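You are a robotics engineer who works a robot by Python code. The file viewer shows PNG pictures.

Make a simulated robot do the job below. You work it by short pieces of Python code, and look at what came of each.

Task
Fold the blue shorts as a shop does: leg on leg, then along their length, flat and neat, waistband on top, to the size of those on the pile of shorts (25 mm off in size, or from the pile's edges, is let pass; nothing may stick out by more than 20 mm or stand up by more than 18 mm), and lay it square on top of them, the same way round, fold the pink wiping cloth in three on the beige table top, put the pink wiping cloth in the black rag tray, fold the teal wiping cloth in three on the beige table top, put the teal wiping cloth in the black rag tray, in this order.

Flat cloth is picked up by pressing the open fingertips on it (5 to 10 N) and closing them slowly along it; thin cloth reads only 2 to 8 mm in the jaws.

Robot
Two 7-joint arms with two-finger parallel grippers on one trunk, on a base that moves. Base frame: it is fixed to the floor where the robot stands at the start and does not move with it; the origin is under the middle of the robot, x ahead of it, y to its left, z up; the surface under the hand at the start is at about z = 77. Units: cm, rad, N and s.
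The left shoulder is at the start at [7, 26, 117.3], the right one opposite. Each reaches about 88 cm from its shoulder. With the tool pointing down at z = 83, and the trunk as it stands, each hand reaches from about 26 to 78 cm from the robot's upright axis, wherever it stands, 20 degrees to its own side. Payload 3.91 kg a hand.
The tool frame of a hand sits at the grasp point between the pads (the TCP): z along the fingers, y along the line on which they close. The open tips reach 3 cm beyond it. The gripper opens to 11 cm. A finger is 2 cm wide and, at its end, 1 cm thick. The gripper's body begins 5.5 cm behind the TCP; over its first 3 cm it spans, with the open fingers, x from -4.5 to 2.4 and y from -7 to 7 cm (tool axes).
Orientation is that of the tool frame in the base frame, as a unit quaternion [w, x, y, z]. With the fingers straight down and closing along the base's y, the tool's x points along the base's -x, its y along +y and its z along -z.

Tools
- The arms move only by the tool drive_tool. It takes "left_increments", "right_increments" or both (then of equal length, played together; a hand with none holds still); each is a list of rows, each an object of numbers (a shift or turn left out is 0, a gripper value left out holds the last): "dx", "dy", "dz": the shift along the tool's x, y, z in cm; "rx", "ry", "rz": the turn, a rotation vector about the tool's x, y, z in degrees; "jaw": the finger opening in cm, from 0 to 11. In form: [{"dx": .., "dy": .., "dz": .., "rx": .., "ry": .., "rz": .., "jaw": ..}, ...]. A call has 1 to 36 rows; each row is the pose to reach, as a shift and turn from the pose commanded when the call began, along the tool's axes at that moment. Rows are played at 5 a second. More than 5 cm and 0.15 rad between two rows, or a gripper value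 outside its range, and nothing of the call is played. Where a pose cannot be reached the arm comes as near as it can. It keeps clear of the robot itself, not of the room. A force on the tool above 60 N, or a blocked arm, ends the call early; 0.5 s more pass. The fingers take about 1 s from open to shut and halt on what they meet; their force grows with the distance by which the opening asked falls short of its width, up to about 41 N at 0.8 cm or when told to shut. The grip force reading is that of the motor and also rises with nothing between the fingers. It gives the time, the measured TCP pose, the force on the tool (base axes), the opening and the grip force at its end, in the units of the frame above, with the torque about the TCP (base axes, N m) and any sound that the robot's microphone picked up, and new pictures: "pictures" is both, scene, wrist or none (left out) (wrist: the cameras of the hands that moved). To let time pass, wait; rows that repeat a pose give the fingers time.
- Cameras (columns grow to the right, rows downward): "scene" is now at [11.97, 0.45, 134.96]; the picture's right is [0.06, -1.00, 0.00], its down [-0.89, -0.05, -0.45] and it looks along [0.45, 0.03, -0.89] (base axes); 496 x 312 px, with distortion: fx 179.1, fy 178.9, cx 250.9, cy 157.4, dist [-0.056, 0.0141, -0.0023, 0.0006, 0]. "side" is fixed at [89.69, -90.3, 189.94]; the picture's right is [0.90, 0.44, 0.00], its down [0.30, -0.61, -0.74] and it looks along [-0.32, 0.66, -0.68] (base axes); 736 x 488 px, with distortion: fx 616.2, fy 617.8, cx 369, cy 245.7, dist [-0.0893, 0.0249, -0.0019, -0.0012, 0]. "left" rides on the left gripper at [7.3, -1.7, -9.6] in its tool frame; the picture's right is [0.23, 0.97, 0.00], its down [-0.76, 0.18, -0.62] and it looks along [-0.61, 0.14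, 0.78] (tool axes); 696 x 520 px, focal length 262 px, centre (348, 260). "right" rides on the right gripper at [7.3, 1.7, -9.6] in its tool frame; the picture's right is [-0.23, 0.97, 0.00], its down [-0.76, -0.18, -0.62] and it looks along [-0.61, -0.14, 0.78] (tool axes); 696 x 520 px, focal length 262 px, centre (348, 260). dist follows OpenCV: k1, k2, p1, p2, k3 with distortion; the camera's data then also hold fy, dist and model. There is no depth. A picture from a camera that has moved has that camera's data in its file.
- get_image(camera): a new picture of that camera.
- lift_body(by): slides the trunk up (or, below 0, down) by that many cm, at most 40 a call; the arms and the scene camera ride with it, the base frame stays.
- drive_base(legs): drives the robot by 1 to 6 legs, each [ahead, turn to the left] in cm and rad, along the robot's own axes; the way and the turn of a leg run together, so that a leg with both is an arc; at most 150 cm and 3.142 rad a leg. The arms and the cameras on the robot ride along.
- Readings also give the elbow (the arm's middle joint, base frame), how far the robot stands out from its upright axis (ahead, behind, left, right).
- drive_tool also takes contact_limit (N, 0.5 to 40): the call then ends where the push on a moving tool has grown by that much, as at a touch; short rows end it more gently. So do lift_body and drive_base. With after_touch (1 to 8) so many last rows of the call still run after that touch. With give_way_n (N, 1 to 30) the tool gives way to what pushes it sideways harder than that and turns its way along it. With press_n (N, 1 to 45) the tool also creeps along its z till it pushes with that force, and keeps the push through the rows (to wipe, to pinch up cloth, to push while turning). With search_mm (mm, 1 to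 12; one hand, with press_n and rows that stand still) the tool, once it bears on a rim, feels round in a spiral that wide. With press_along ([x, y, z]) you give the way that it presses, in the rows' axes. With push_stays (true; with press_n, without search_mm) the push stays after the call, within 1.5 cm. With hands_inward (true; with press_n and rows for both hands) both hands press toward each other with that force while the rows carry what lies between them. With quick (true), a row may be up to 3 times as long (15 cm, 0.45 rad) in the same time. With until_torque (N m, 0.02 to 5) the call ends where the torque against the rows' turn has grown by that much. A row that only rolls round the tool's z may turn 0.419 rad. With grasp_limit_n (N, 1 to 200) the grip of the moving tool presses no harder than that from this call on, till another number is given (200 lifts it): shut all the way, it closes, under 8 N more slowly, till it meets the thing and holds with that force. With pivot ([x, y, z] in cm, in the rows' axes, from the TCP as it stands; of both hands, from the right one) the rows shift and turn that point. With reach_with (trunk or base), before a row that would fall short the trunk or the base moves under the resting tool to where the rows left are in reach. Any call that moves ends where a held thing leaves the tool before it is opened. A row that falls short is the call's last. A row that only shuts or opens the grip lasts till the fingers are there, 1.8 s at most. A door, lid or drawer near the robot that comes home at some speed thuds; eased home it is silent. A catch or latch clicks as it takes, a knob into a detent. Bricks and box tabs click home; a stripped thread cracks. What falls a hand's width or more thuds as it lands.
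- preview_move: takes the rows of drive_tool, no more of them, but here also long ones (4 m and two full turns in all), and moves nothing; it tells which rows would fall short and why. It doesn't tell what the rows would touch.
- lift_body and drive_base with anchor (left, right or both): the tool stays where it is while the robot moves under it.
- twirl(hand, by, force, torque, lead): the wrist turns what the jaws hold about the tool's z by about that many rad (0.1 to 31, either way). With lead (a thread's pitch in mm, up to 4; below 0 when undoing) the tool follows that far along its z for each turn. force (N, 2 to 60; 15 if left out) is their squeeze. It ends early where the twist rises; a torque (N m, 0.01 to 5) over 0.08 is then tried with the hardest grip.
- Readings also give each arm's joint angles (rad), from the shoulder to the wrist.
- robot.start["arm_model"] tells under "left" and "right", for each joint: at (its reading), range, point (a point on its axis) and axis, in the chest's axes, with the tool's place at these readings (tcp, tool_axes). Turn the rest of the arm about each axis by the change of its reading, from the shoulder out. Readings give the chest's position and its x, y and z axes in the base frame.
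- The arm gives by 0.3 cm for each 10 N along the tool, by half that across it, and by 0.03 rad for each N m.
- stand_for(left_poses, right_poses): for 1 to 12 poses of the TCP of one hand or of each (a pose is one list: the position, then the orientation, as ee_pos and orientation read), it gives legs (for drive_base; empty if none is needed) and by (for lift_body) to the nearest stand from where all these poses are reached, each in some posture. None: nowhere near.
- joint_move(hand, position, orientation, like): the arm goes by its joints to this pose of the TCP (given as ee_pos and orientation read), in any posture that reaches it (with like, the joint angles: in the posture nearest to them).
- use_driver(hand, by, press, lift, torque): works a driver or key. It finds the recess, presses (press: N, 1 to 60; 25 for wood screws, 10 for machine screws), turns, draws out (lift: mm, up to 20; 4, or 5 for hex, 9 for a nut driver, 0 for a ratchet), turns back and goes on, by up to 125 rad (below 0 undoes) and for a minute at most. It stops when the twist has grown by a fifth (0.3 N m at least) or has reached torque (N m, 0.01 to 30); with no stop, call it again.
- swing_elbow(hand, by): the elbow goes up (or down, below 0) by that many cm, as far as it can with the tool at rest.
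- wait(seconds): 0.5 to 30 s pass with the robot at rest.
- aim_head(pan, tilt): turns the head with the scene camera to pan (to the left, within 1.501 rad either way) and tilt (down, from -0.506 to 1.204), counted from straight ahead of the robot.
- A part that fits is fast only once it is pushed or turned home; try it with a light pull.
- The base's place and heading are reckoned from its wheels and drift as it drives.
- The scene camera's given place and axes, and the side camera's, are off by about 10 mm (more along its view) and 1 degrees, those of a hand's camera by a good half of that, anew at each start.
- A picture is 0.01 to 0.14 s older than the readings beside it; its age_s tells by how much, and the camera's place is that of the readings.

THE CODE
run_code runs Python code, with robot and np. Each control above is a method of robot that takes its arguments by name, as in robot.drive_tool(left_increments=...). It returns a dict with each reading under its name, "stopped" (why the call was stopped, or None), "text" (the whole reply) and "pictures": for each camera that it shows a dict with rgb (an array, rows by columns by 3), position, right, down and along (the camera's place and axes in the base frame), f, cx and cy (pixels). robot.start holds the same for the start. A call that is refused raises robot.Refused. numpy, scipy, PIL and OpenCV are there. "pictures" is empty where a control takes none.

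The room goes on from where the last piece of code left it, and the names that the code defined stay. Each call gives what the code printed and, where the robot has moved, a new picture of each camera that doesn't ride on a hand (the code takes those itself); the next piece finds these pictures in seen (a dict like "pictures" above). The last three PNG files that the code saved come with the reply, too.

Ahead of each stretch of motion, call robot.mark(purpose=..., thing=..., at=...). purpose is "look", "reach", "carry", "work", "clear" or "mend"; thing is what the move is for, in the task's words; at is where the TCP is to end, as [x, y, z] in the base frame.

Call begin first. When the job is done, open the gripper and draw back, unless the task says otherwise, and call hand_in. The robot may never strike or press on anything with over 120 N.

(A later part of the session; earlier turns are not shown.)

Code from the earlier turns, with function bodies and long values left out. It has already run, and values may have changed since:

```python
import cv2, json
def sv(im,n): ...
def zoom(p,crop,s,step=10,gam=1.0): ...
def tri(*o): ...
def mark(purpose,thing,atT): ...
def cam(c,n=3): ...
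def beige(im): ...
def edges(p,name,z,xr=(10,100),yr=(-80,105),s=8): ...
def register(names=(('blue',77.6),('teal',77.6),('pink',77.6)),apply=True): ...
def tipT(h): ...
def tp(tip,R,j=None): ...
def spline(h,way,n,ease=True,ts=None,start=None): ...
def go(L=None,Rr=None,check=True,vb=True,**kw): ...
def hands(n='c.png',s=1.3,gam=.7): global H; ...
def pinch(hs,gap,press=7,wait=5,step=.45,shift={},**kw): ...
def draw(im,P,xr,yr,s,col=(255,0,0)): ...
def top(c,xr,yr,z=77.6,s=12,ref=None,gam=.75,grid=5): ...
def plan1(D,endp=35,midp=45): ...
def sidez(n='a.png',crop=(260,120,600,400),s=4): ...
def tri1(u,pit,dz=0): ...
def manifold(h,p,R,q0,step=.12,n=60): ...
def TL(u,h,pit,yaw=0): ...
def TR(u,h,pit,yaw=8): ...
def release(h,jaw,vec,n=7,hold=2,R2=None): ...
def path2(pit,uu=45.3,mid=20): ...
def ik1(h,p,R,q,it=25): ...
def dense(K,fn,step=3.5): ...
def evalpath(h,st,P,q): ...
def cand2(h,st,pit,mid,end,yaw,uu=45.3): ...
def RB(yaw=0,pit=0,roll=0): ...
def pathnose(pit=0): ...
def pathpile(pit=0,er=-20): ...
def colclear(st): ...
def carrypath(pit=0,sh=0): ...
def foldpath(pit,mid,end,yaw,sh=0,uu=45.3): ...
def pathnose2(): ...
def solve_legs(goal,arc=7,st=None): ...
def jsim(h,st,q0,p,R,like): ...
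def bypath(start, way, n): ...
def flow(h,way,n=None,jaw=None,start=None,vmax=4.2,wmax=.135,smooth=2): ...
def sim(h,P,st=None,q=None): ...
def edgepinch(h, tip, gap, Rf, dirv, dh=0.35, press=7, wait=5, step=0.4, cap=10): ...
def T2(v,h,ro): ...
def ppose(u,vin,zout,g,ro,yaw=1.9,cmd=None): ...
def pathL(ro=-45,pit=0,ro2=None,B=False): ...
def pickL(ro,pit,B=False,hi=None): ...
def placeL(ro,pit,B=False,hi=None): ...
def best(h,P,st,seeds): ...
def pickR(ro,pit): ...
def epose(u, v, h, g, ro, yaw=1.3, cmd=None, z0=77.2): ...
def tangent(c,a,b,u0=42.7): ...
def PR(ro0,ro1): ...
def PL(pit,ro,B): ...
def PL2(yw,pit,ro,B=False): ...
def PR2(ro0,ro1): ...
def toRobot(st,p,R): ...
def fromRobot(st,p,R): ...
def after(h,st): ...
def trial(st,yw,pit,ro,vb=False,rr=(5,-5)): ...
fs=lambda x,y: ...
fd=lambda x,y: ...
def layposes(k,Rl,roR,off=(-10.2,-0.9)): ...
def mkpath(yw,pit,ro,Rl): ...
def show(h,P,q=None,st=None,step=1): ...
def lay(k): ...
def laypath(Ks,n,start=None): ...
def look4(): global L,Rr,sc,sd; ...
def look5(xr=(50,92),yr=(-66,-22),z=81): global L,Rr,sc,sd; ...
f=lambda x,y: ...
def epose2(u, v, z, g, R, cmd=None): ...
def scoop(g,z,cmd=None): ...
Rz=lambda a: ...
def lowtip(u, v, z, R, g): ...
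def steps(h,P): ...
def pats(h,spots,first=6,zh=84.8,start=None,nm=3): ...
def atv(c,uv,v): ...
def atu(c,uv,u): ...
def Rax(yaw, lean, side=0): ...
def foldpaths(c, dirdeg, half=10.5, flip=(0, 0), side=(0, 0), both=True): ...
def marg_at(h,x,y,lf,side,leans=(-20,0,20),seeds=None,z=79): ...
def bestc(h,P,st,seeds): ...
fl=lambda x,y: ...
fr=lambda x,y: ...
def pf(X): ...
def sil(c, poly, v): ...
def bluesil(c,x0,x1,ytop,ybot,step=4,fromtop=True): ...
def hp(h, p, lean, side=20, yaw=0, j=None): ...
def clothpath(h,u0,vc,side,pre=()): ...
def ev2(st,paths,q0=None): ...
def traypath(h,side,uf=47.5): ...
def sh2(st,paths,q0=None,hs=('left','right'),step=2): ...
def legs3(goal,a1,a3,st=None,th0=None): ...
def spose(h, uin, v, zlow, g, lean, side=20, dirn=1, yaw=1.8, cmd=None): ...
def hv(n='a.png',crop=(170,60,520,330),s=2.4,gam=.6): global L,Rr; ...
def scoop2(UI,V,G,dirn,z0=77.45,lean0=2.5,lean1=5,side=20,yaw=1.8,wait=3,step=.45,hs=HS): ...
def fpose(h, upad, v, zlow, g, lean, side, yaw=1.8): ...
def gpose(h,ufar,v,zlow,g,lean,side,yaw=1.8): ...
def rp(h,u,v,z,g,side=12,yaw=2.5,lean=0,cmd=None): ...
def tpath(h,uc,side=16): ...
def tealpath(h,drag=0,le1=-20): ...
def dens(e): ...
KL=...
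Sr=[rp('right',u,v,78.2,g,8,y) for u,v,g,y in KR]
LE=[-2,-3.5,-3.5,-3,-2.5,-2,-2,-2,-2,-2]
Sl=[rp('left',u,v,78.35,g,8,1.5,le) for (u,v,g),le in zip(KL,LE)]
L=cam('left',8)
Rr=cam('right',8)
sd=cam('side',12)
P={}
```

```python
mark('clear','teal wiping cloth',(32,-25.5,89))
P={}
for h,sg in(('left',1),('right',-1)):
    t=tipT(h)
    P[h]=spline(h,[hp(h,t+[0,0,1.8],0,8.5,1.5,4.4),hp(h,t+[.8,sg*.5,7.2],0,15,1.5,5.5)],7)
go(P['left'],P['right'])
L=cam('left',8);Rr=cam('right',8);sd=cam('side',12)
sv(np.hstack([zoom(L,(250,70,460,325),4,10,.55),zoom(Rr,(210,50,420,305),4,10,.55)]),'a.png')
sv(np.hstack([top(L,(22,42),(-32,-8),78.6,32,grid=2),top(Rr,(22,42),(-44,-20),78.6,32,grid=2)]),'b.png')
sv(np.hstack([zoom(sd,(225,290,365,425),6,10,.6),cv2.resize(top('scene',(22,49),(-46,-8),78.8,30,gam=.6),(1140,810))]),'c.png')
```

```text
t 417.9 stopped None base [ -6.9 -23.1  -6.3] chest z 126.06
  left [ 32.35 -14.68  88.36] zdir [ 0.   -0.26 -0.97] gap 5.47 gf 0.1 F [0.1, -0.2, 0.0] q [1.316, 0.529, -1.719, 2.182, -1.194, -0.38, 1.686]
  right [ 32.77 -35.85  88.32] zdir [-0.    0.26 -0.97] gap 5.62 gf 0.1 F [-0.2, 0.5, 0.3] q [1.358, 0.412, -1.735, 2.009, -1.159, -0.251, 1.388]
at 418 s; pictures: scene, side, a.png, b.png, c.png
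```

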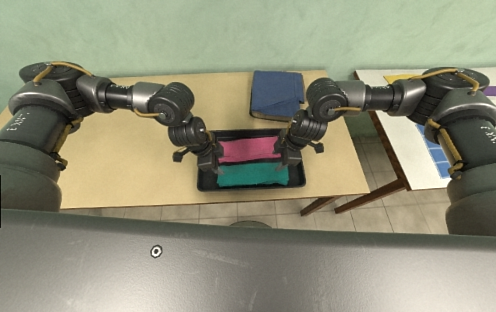

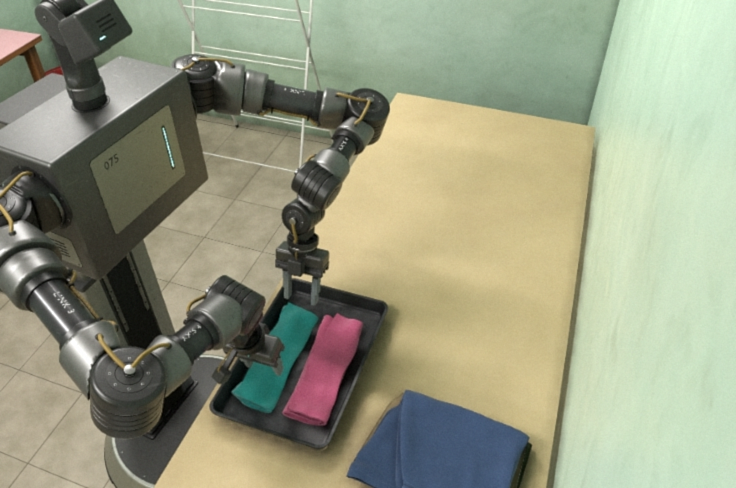

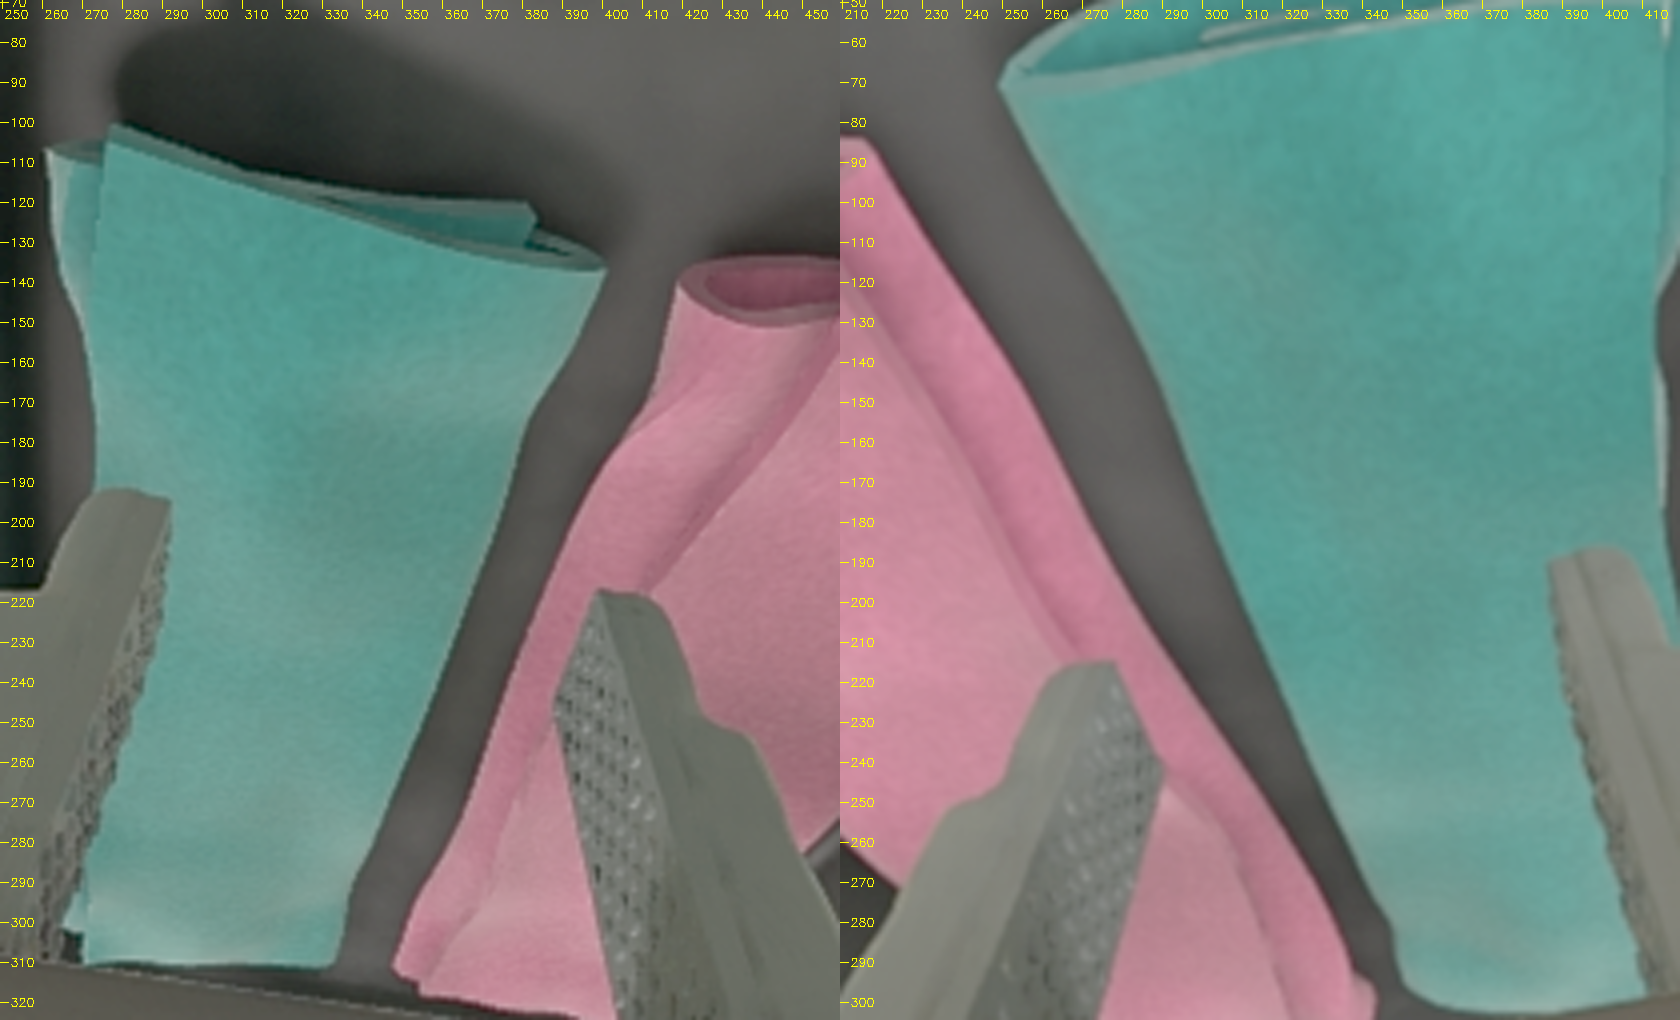

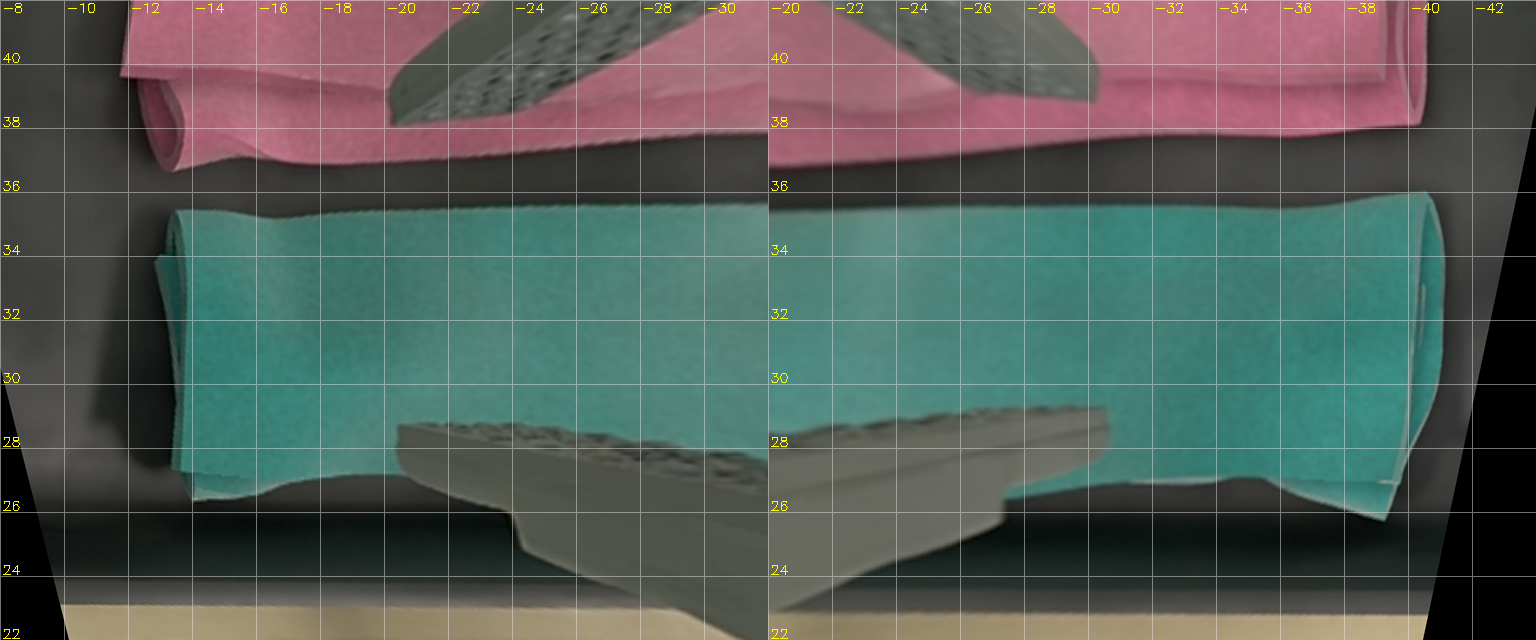

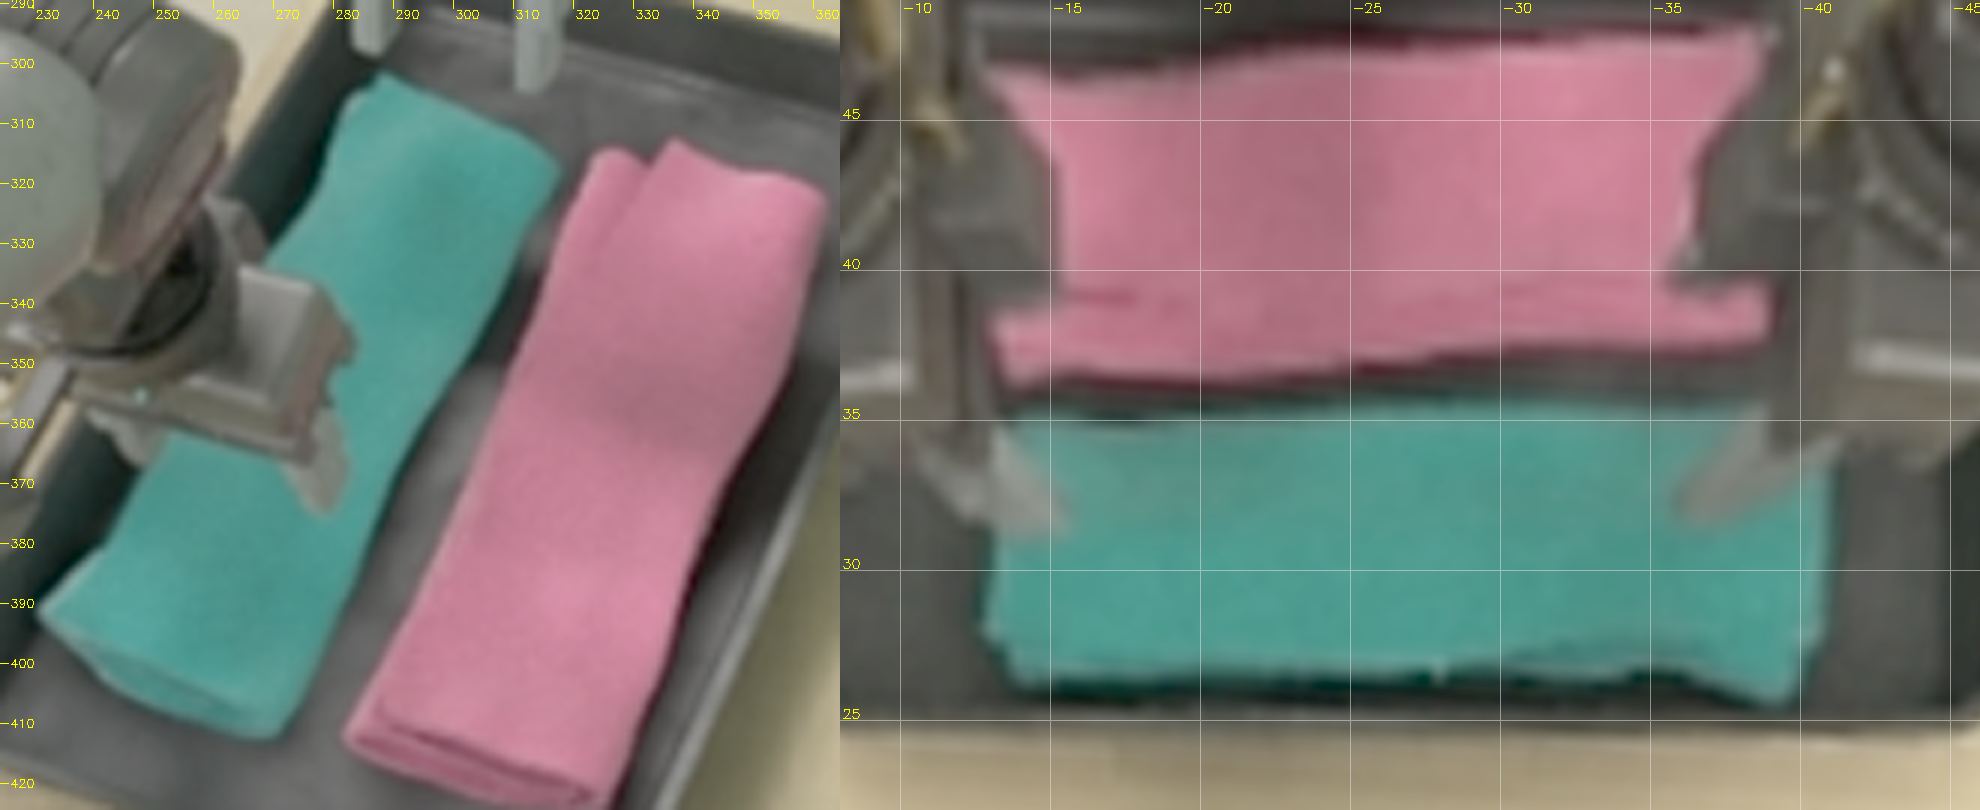

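```python
sv(np.hstack([zoom(L,(255,270,360,322),8,10,.55),zoom(Rr,(330,260,435,312),8,10,.55)]),'a.png')
sv(zoom(Rr,(235,20,445,100),7,10,.55),'b.png')
print('right end: flap corner',tri((L,(270,310)),(Rr,(415,47))),'far fold',tri((L,(332,311)),(Rr,(254,72))))
print('left end: far fold',tri((L,(398,137)),(Rr,(353,298))),'mid',tri((L,(335,123)),(Rr,(380,303))))
sv(np.hstack([top('scene',(15,95),(-72,2),81,10,gam=.7),top('side',(15,95),(-72,2),81,10,gam=.7)]),'c.png')
```

```text
right end: flap corner (array([ 27.34, -40.16,  80.25]), [0.02, 0.02]) far fold (array([ 35.85, -40.47,  78.74]), [0.1, 0.1])
left end: far fold (array([ 35.24, -13.48,  78.74]), [0.02, 0.02]) mid (array([ 31.38, -13.12,  79.9 ]), [0.37, 0.37])
at 418 s; pictures: a.png, b.png, c.png
```

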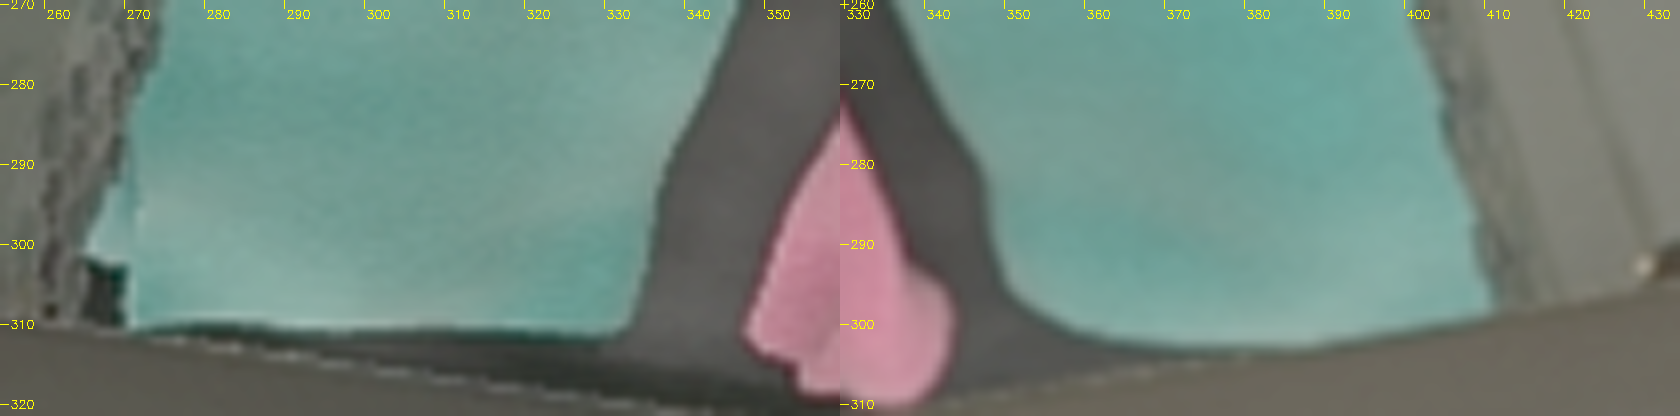

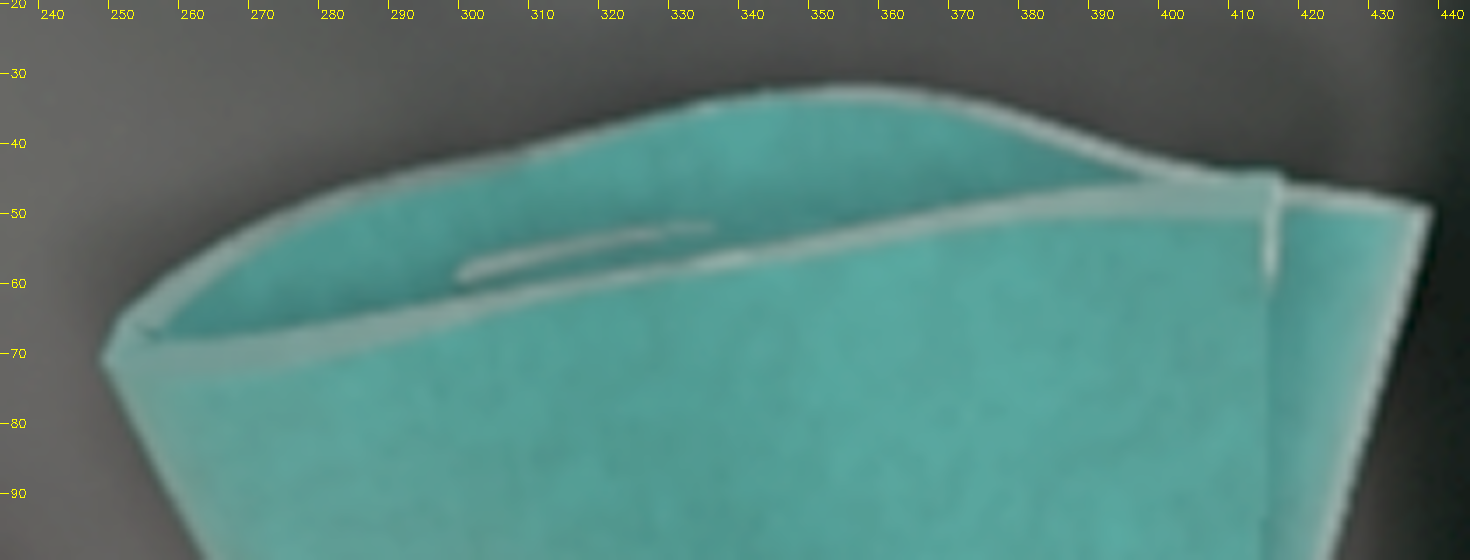

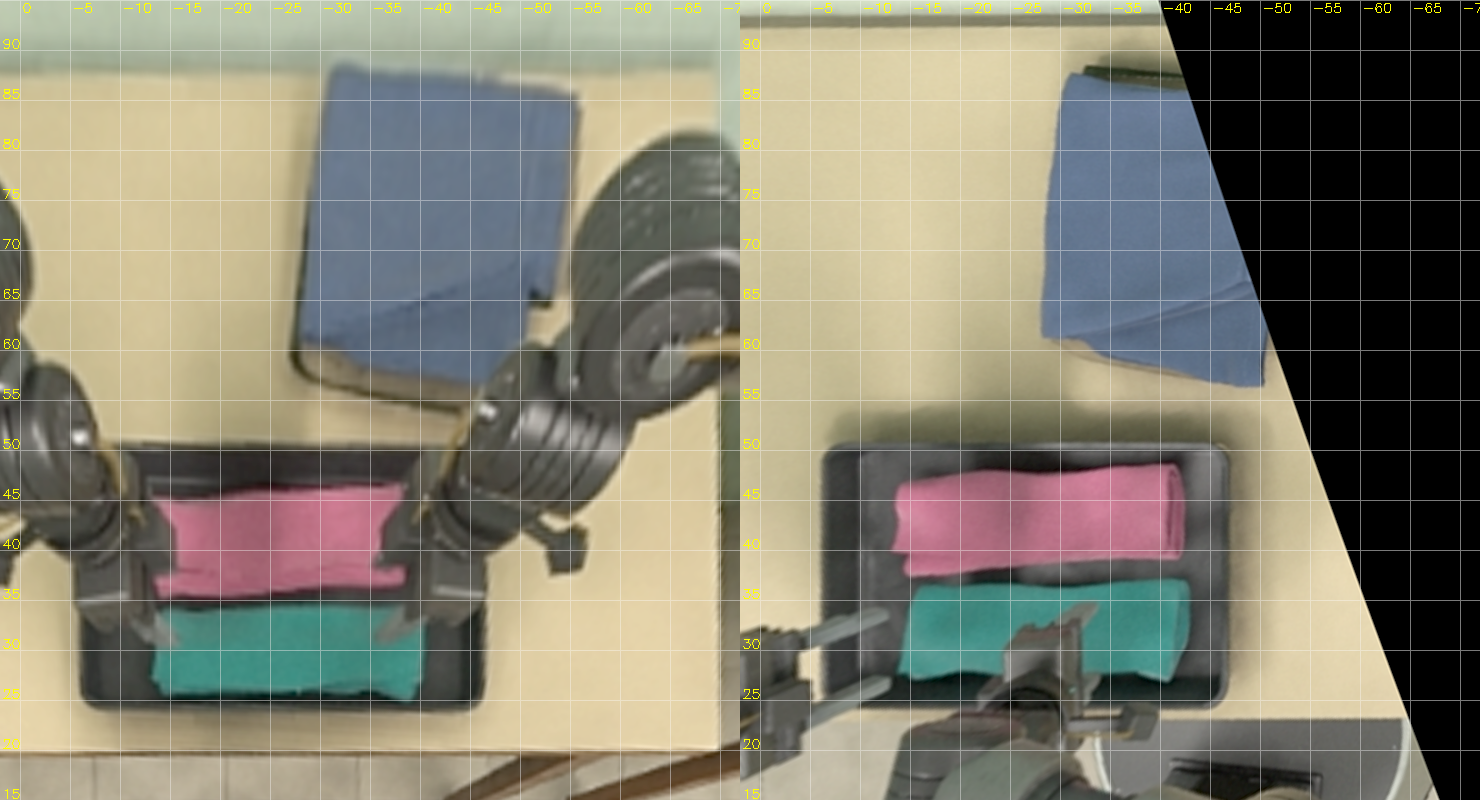

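```python
P={}
for h,v in(('left',-7.0),('right',-44.0)):
    P[h]=spline(h,[hp(h,(30.5,v,98),4,27,0,11)],10);print(steps(h,P[h]));sim(h,P[h])
mark('clear','teal wiping cloth',(30.3,-25.5,100.6))
go(P['left'],P['right'])
sv(np.hstack([top('scene',(15,95),(-72,2),81,10,gam=.7),top('side',(15,95),(-72,2),81,10,gam=.7)]),'c.png')
```

```text
(np.float64(1.95), 0.028)
left model: fails
(np.float64(1.99), 0.028)
right rows 10 margin 0.17 jump 0.06 end [ 1.52  0.87 -1.57  2.34 -1.09 -0.01  1.33]
NOT RUN: left hand would fall short: row 10 (row 10: joint 3, 4 at its end (1 is at the shoulder); short by 0.9 cm and 0.017 rad; the last pose is in reach with the trunk moved by 5.0 cm; with reach_with the robot looks for a place from which the rows are in reach)
at 418 s; pictures: scene, side, c.png
```

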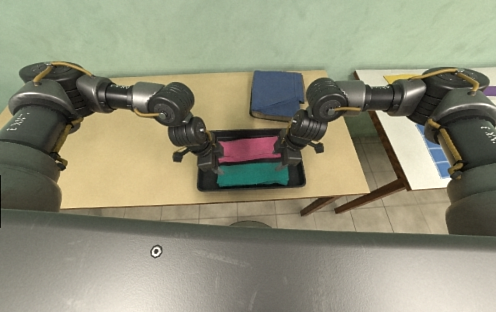

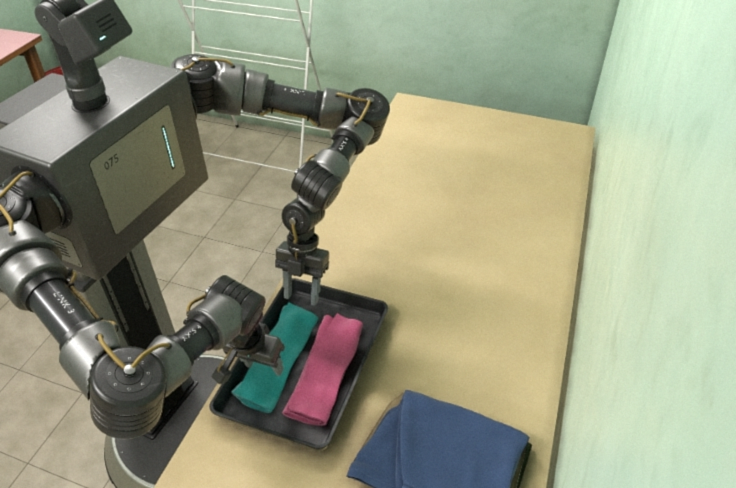

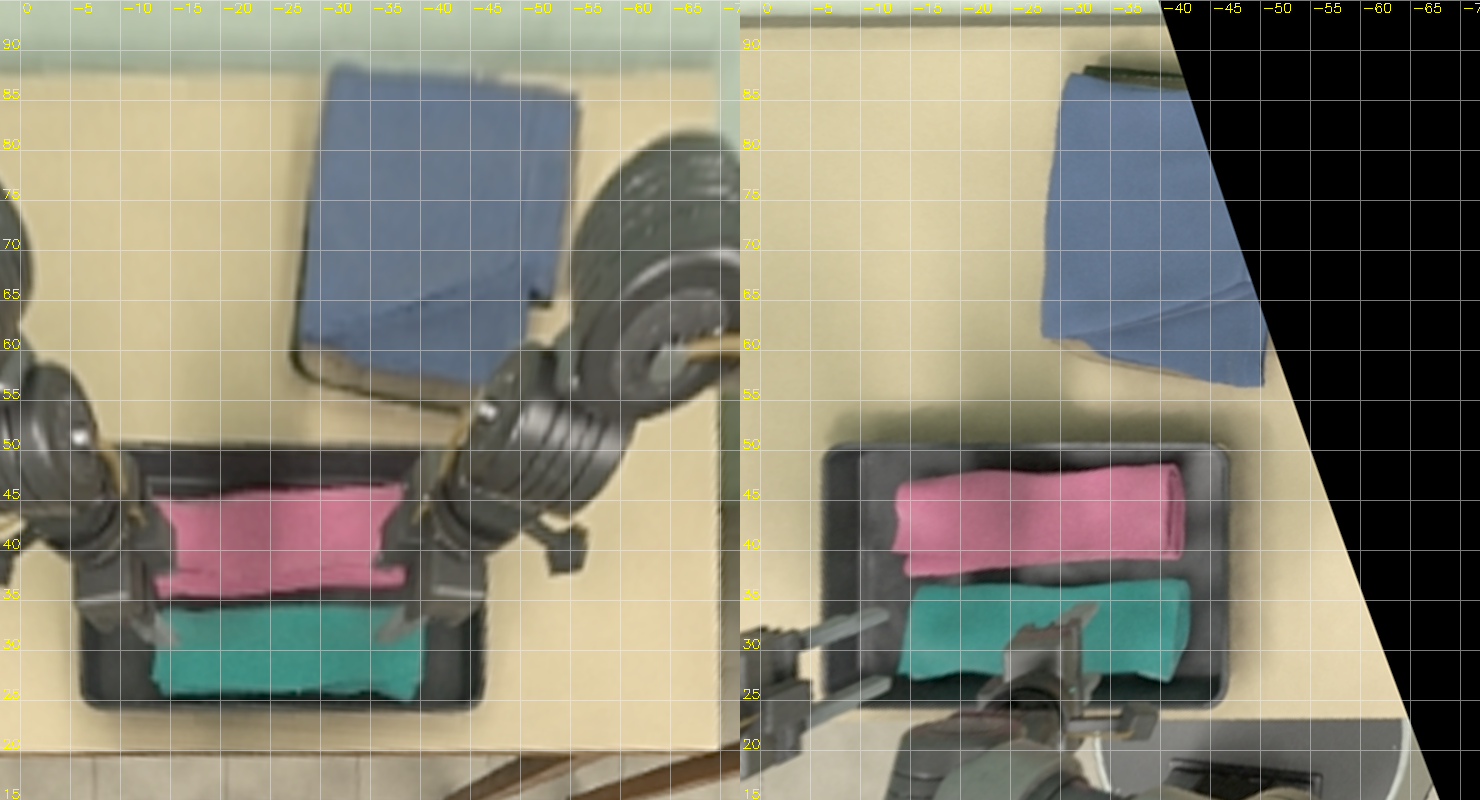

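```python
P={}
for h,u,v in(('left',37,-5.0),('right',32,-45.0)):
    P[h]=spline(h,[hp(h,(u,v,98),2,26,0,11)],10);print(steps(h,P[h]));sim(h,P[h])
mark('clear','teal wiping cloth',(34.4,-25,100.7))
go(P['left'],P['right'])
sv(np.hstack([top('scene',(15,95),(-72,2),81,10,gam=.7),top('side',(15,95),(-72,2),81,10,gam=.7)]),'c.png')
```

```text
(np.float64(2.17), 0.025)
left rows 10 margin 0.21 jump 0.06 end [ 1.51  1.03 -1.55  2.29 -1.12  0.02  1.36]
(np.float64(2.05), 0.025)
right rows 10 margin 0.26 jump 0.06 end [ 1.54  0.86 -1.58  2.26 -1.12  0.06  1.28]
t 420.4 stopped None base [ -6.9 -23.1  -6.3] chest z 126.1
  left [ 36.87  -3.74 100.77] zdir [ 0.03 -0.44 -0.9 ] gap 10.98 gf 0.1 F [0.3, 0.2, 0.1] q [1.496, 1.018, -1.522, 2.288, -1.136, 0.017, 1.367]
  right [ 31.95 -46.27 100.74] zdir [ 0.03  0.44 -0.9 ] gap 11.0 gf 0.1 F [-0.1, 0.6, 0.3] q [1.538, 0.866, -1.578, 2.25, -1.119, 0.066, 1.272]
at 420 s; pictures: scene, side, c.png
```

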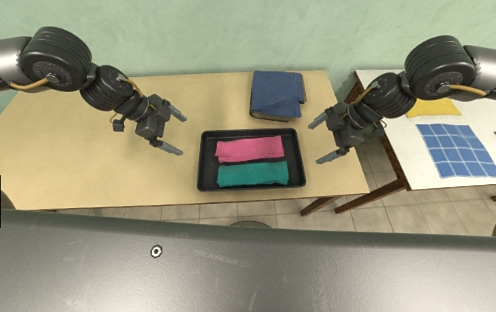

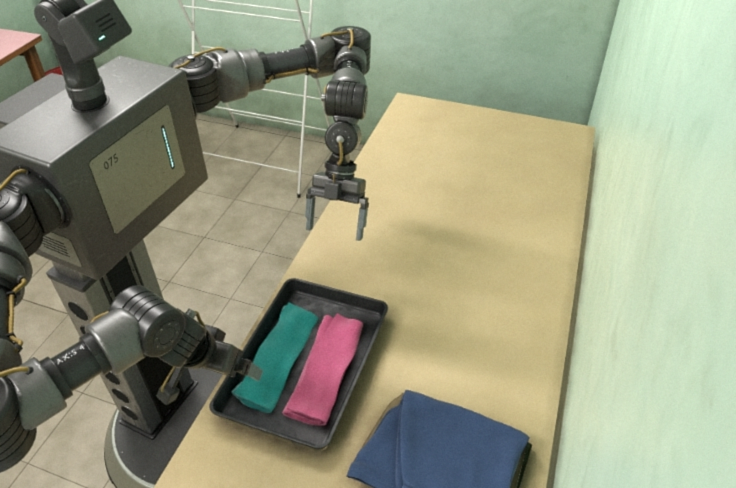

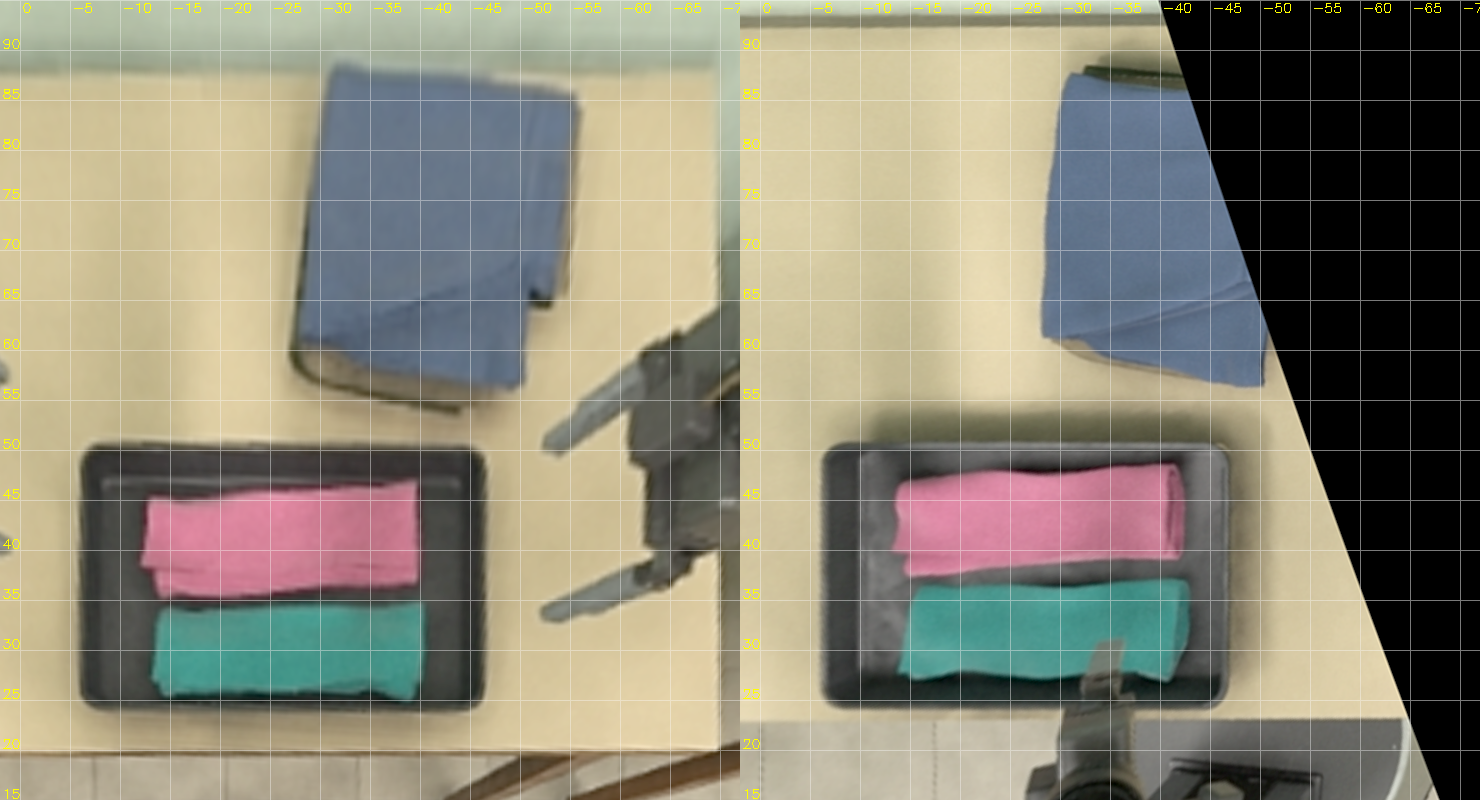

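Request:
hand_in()

```text
Handed in.
```

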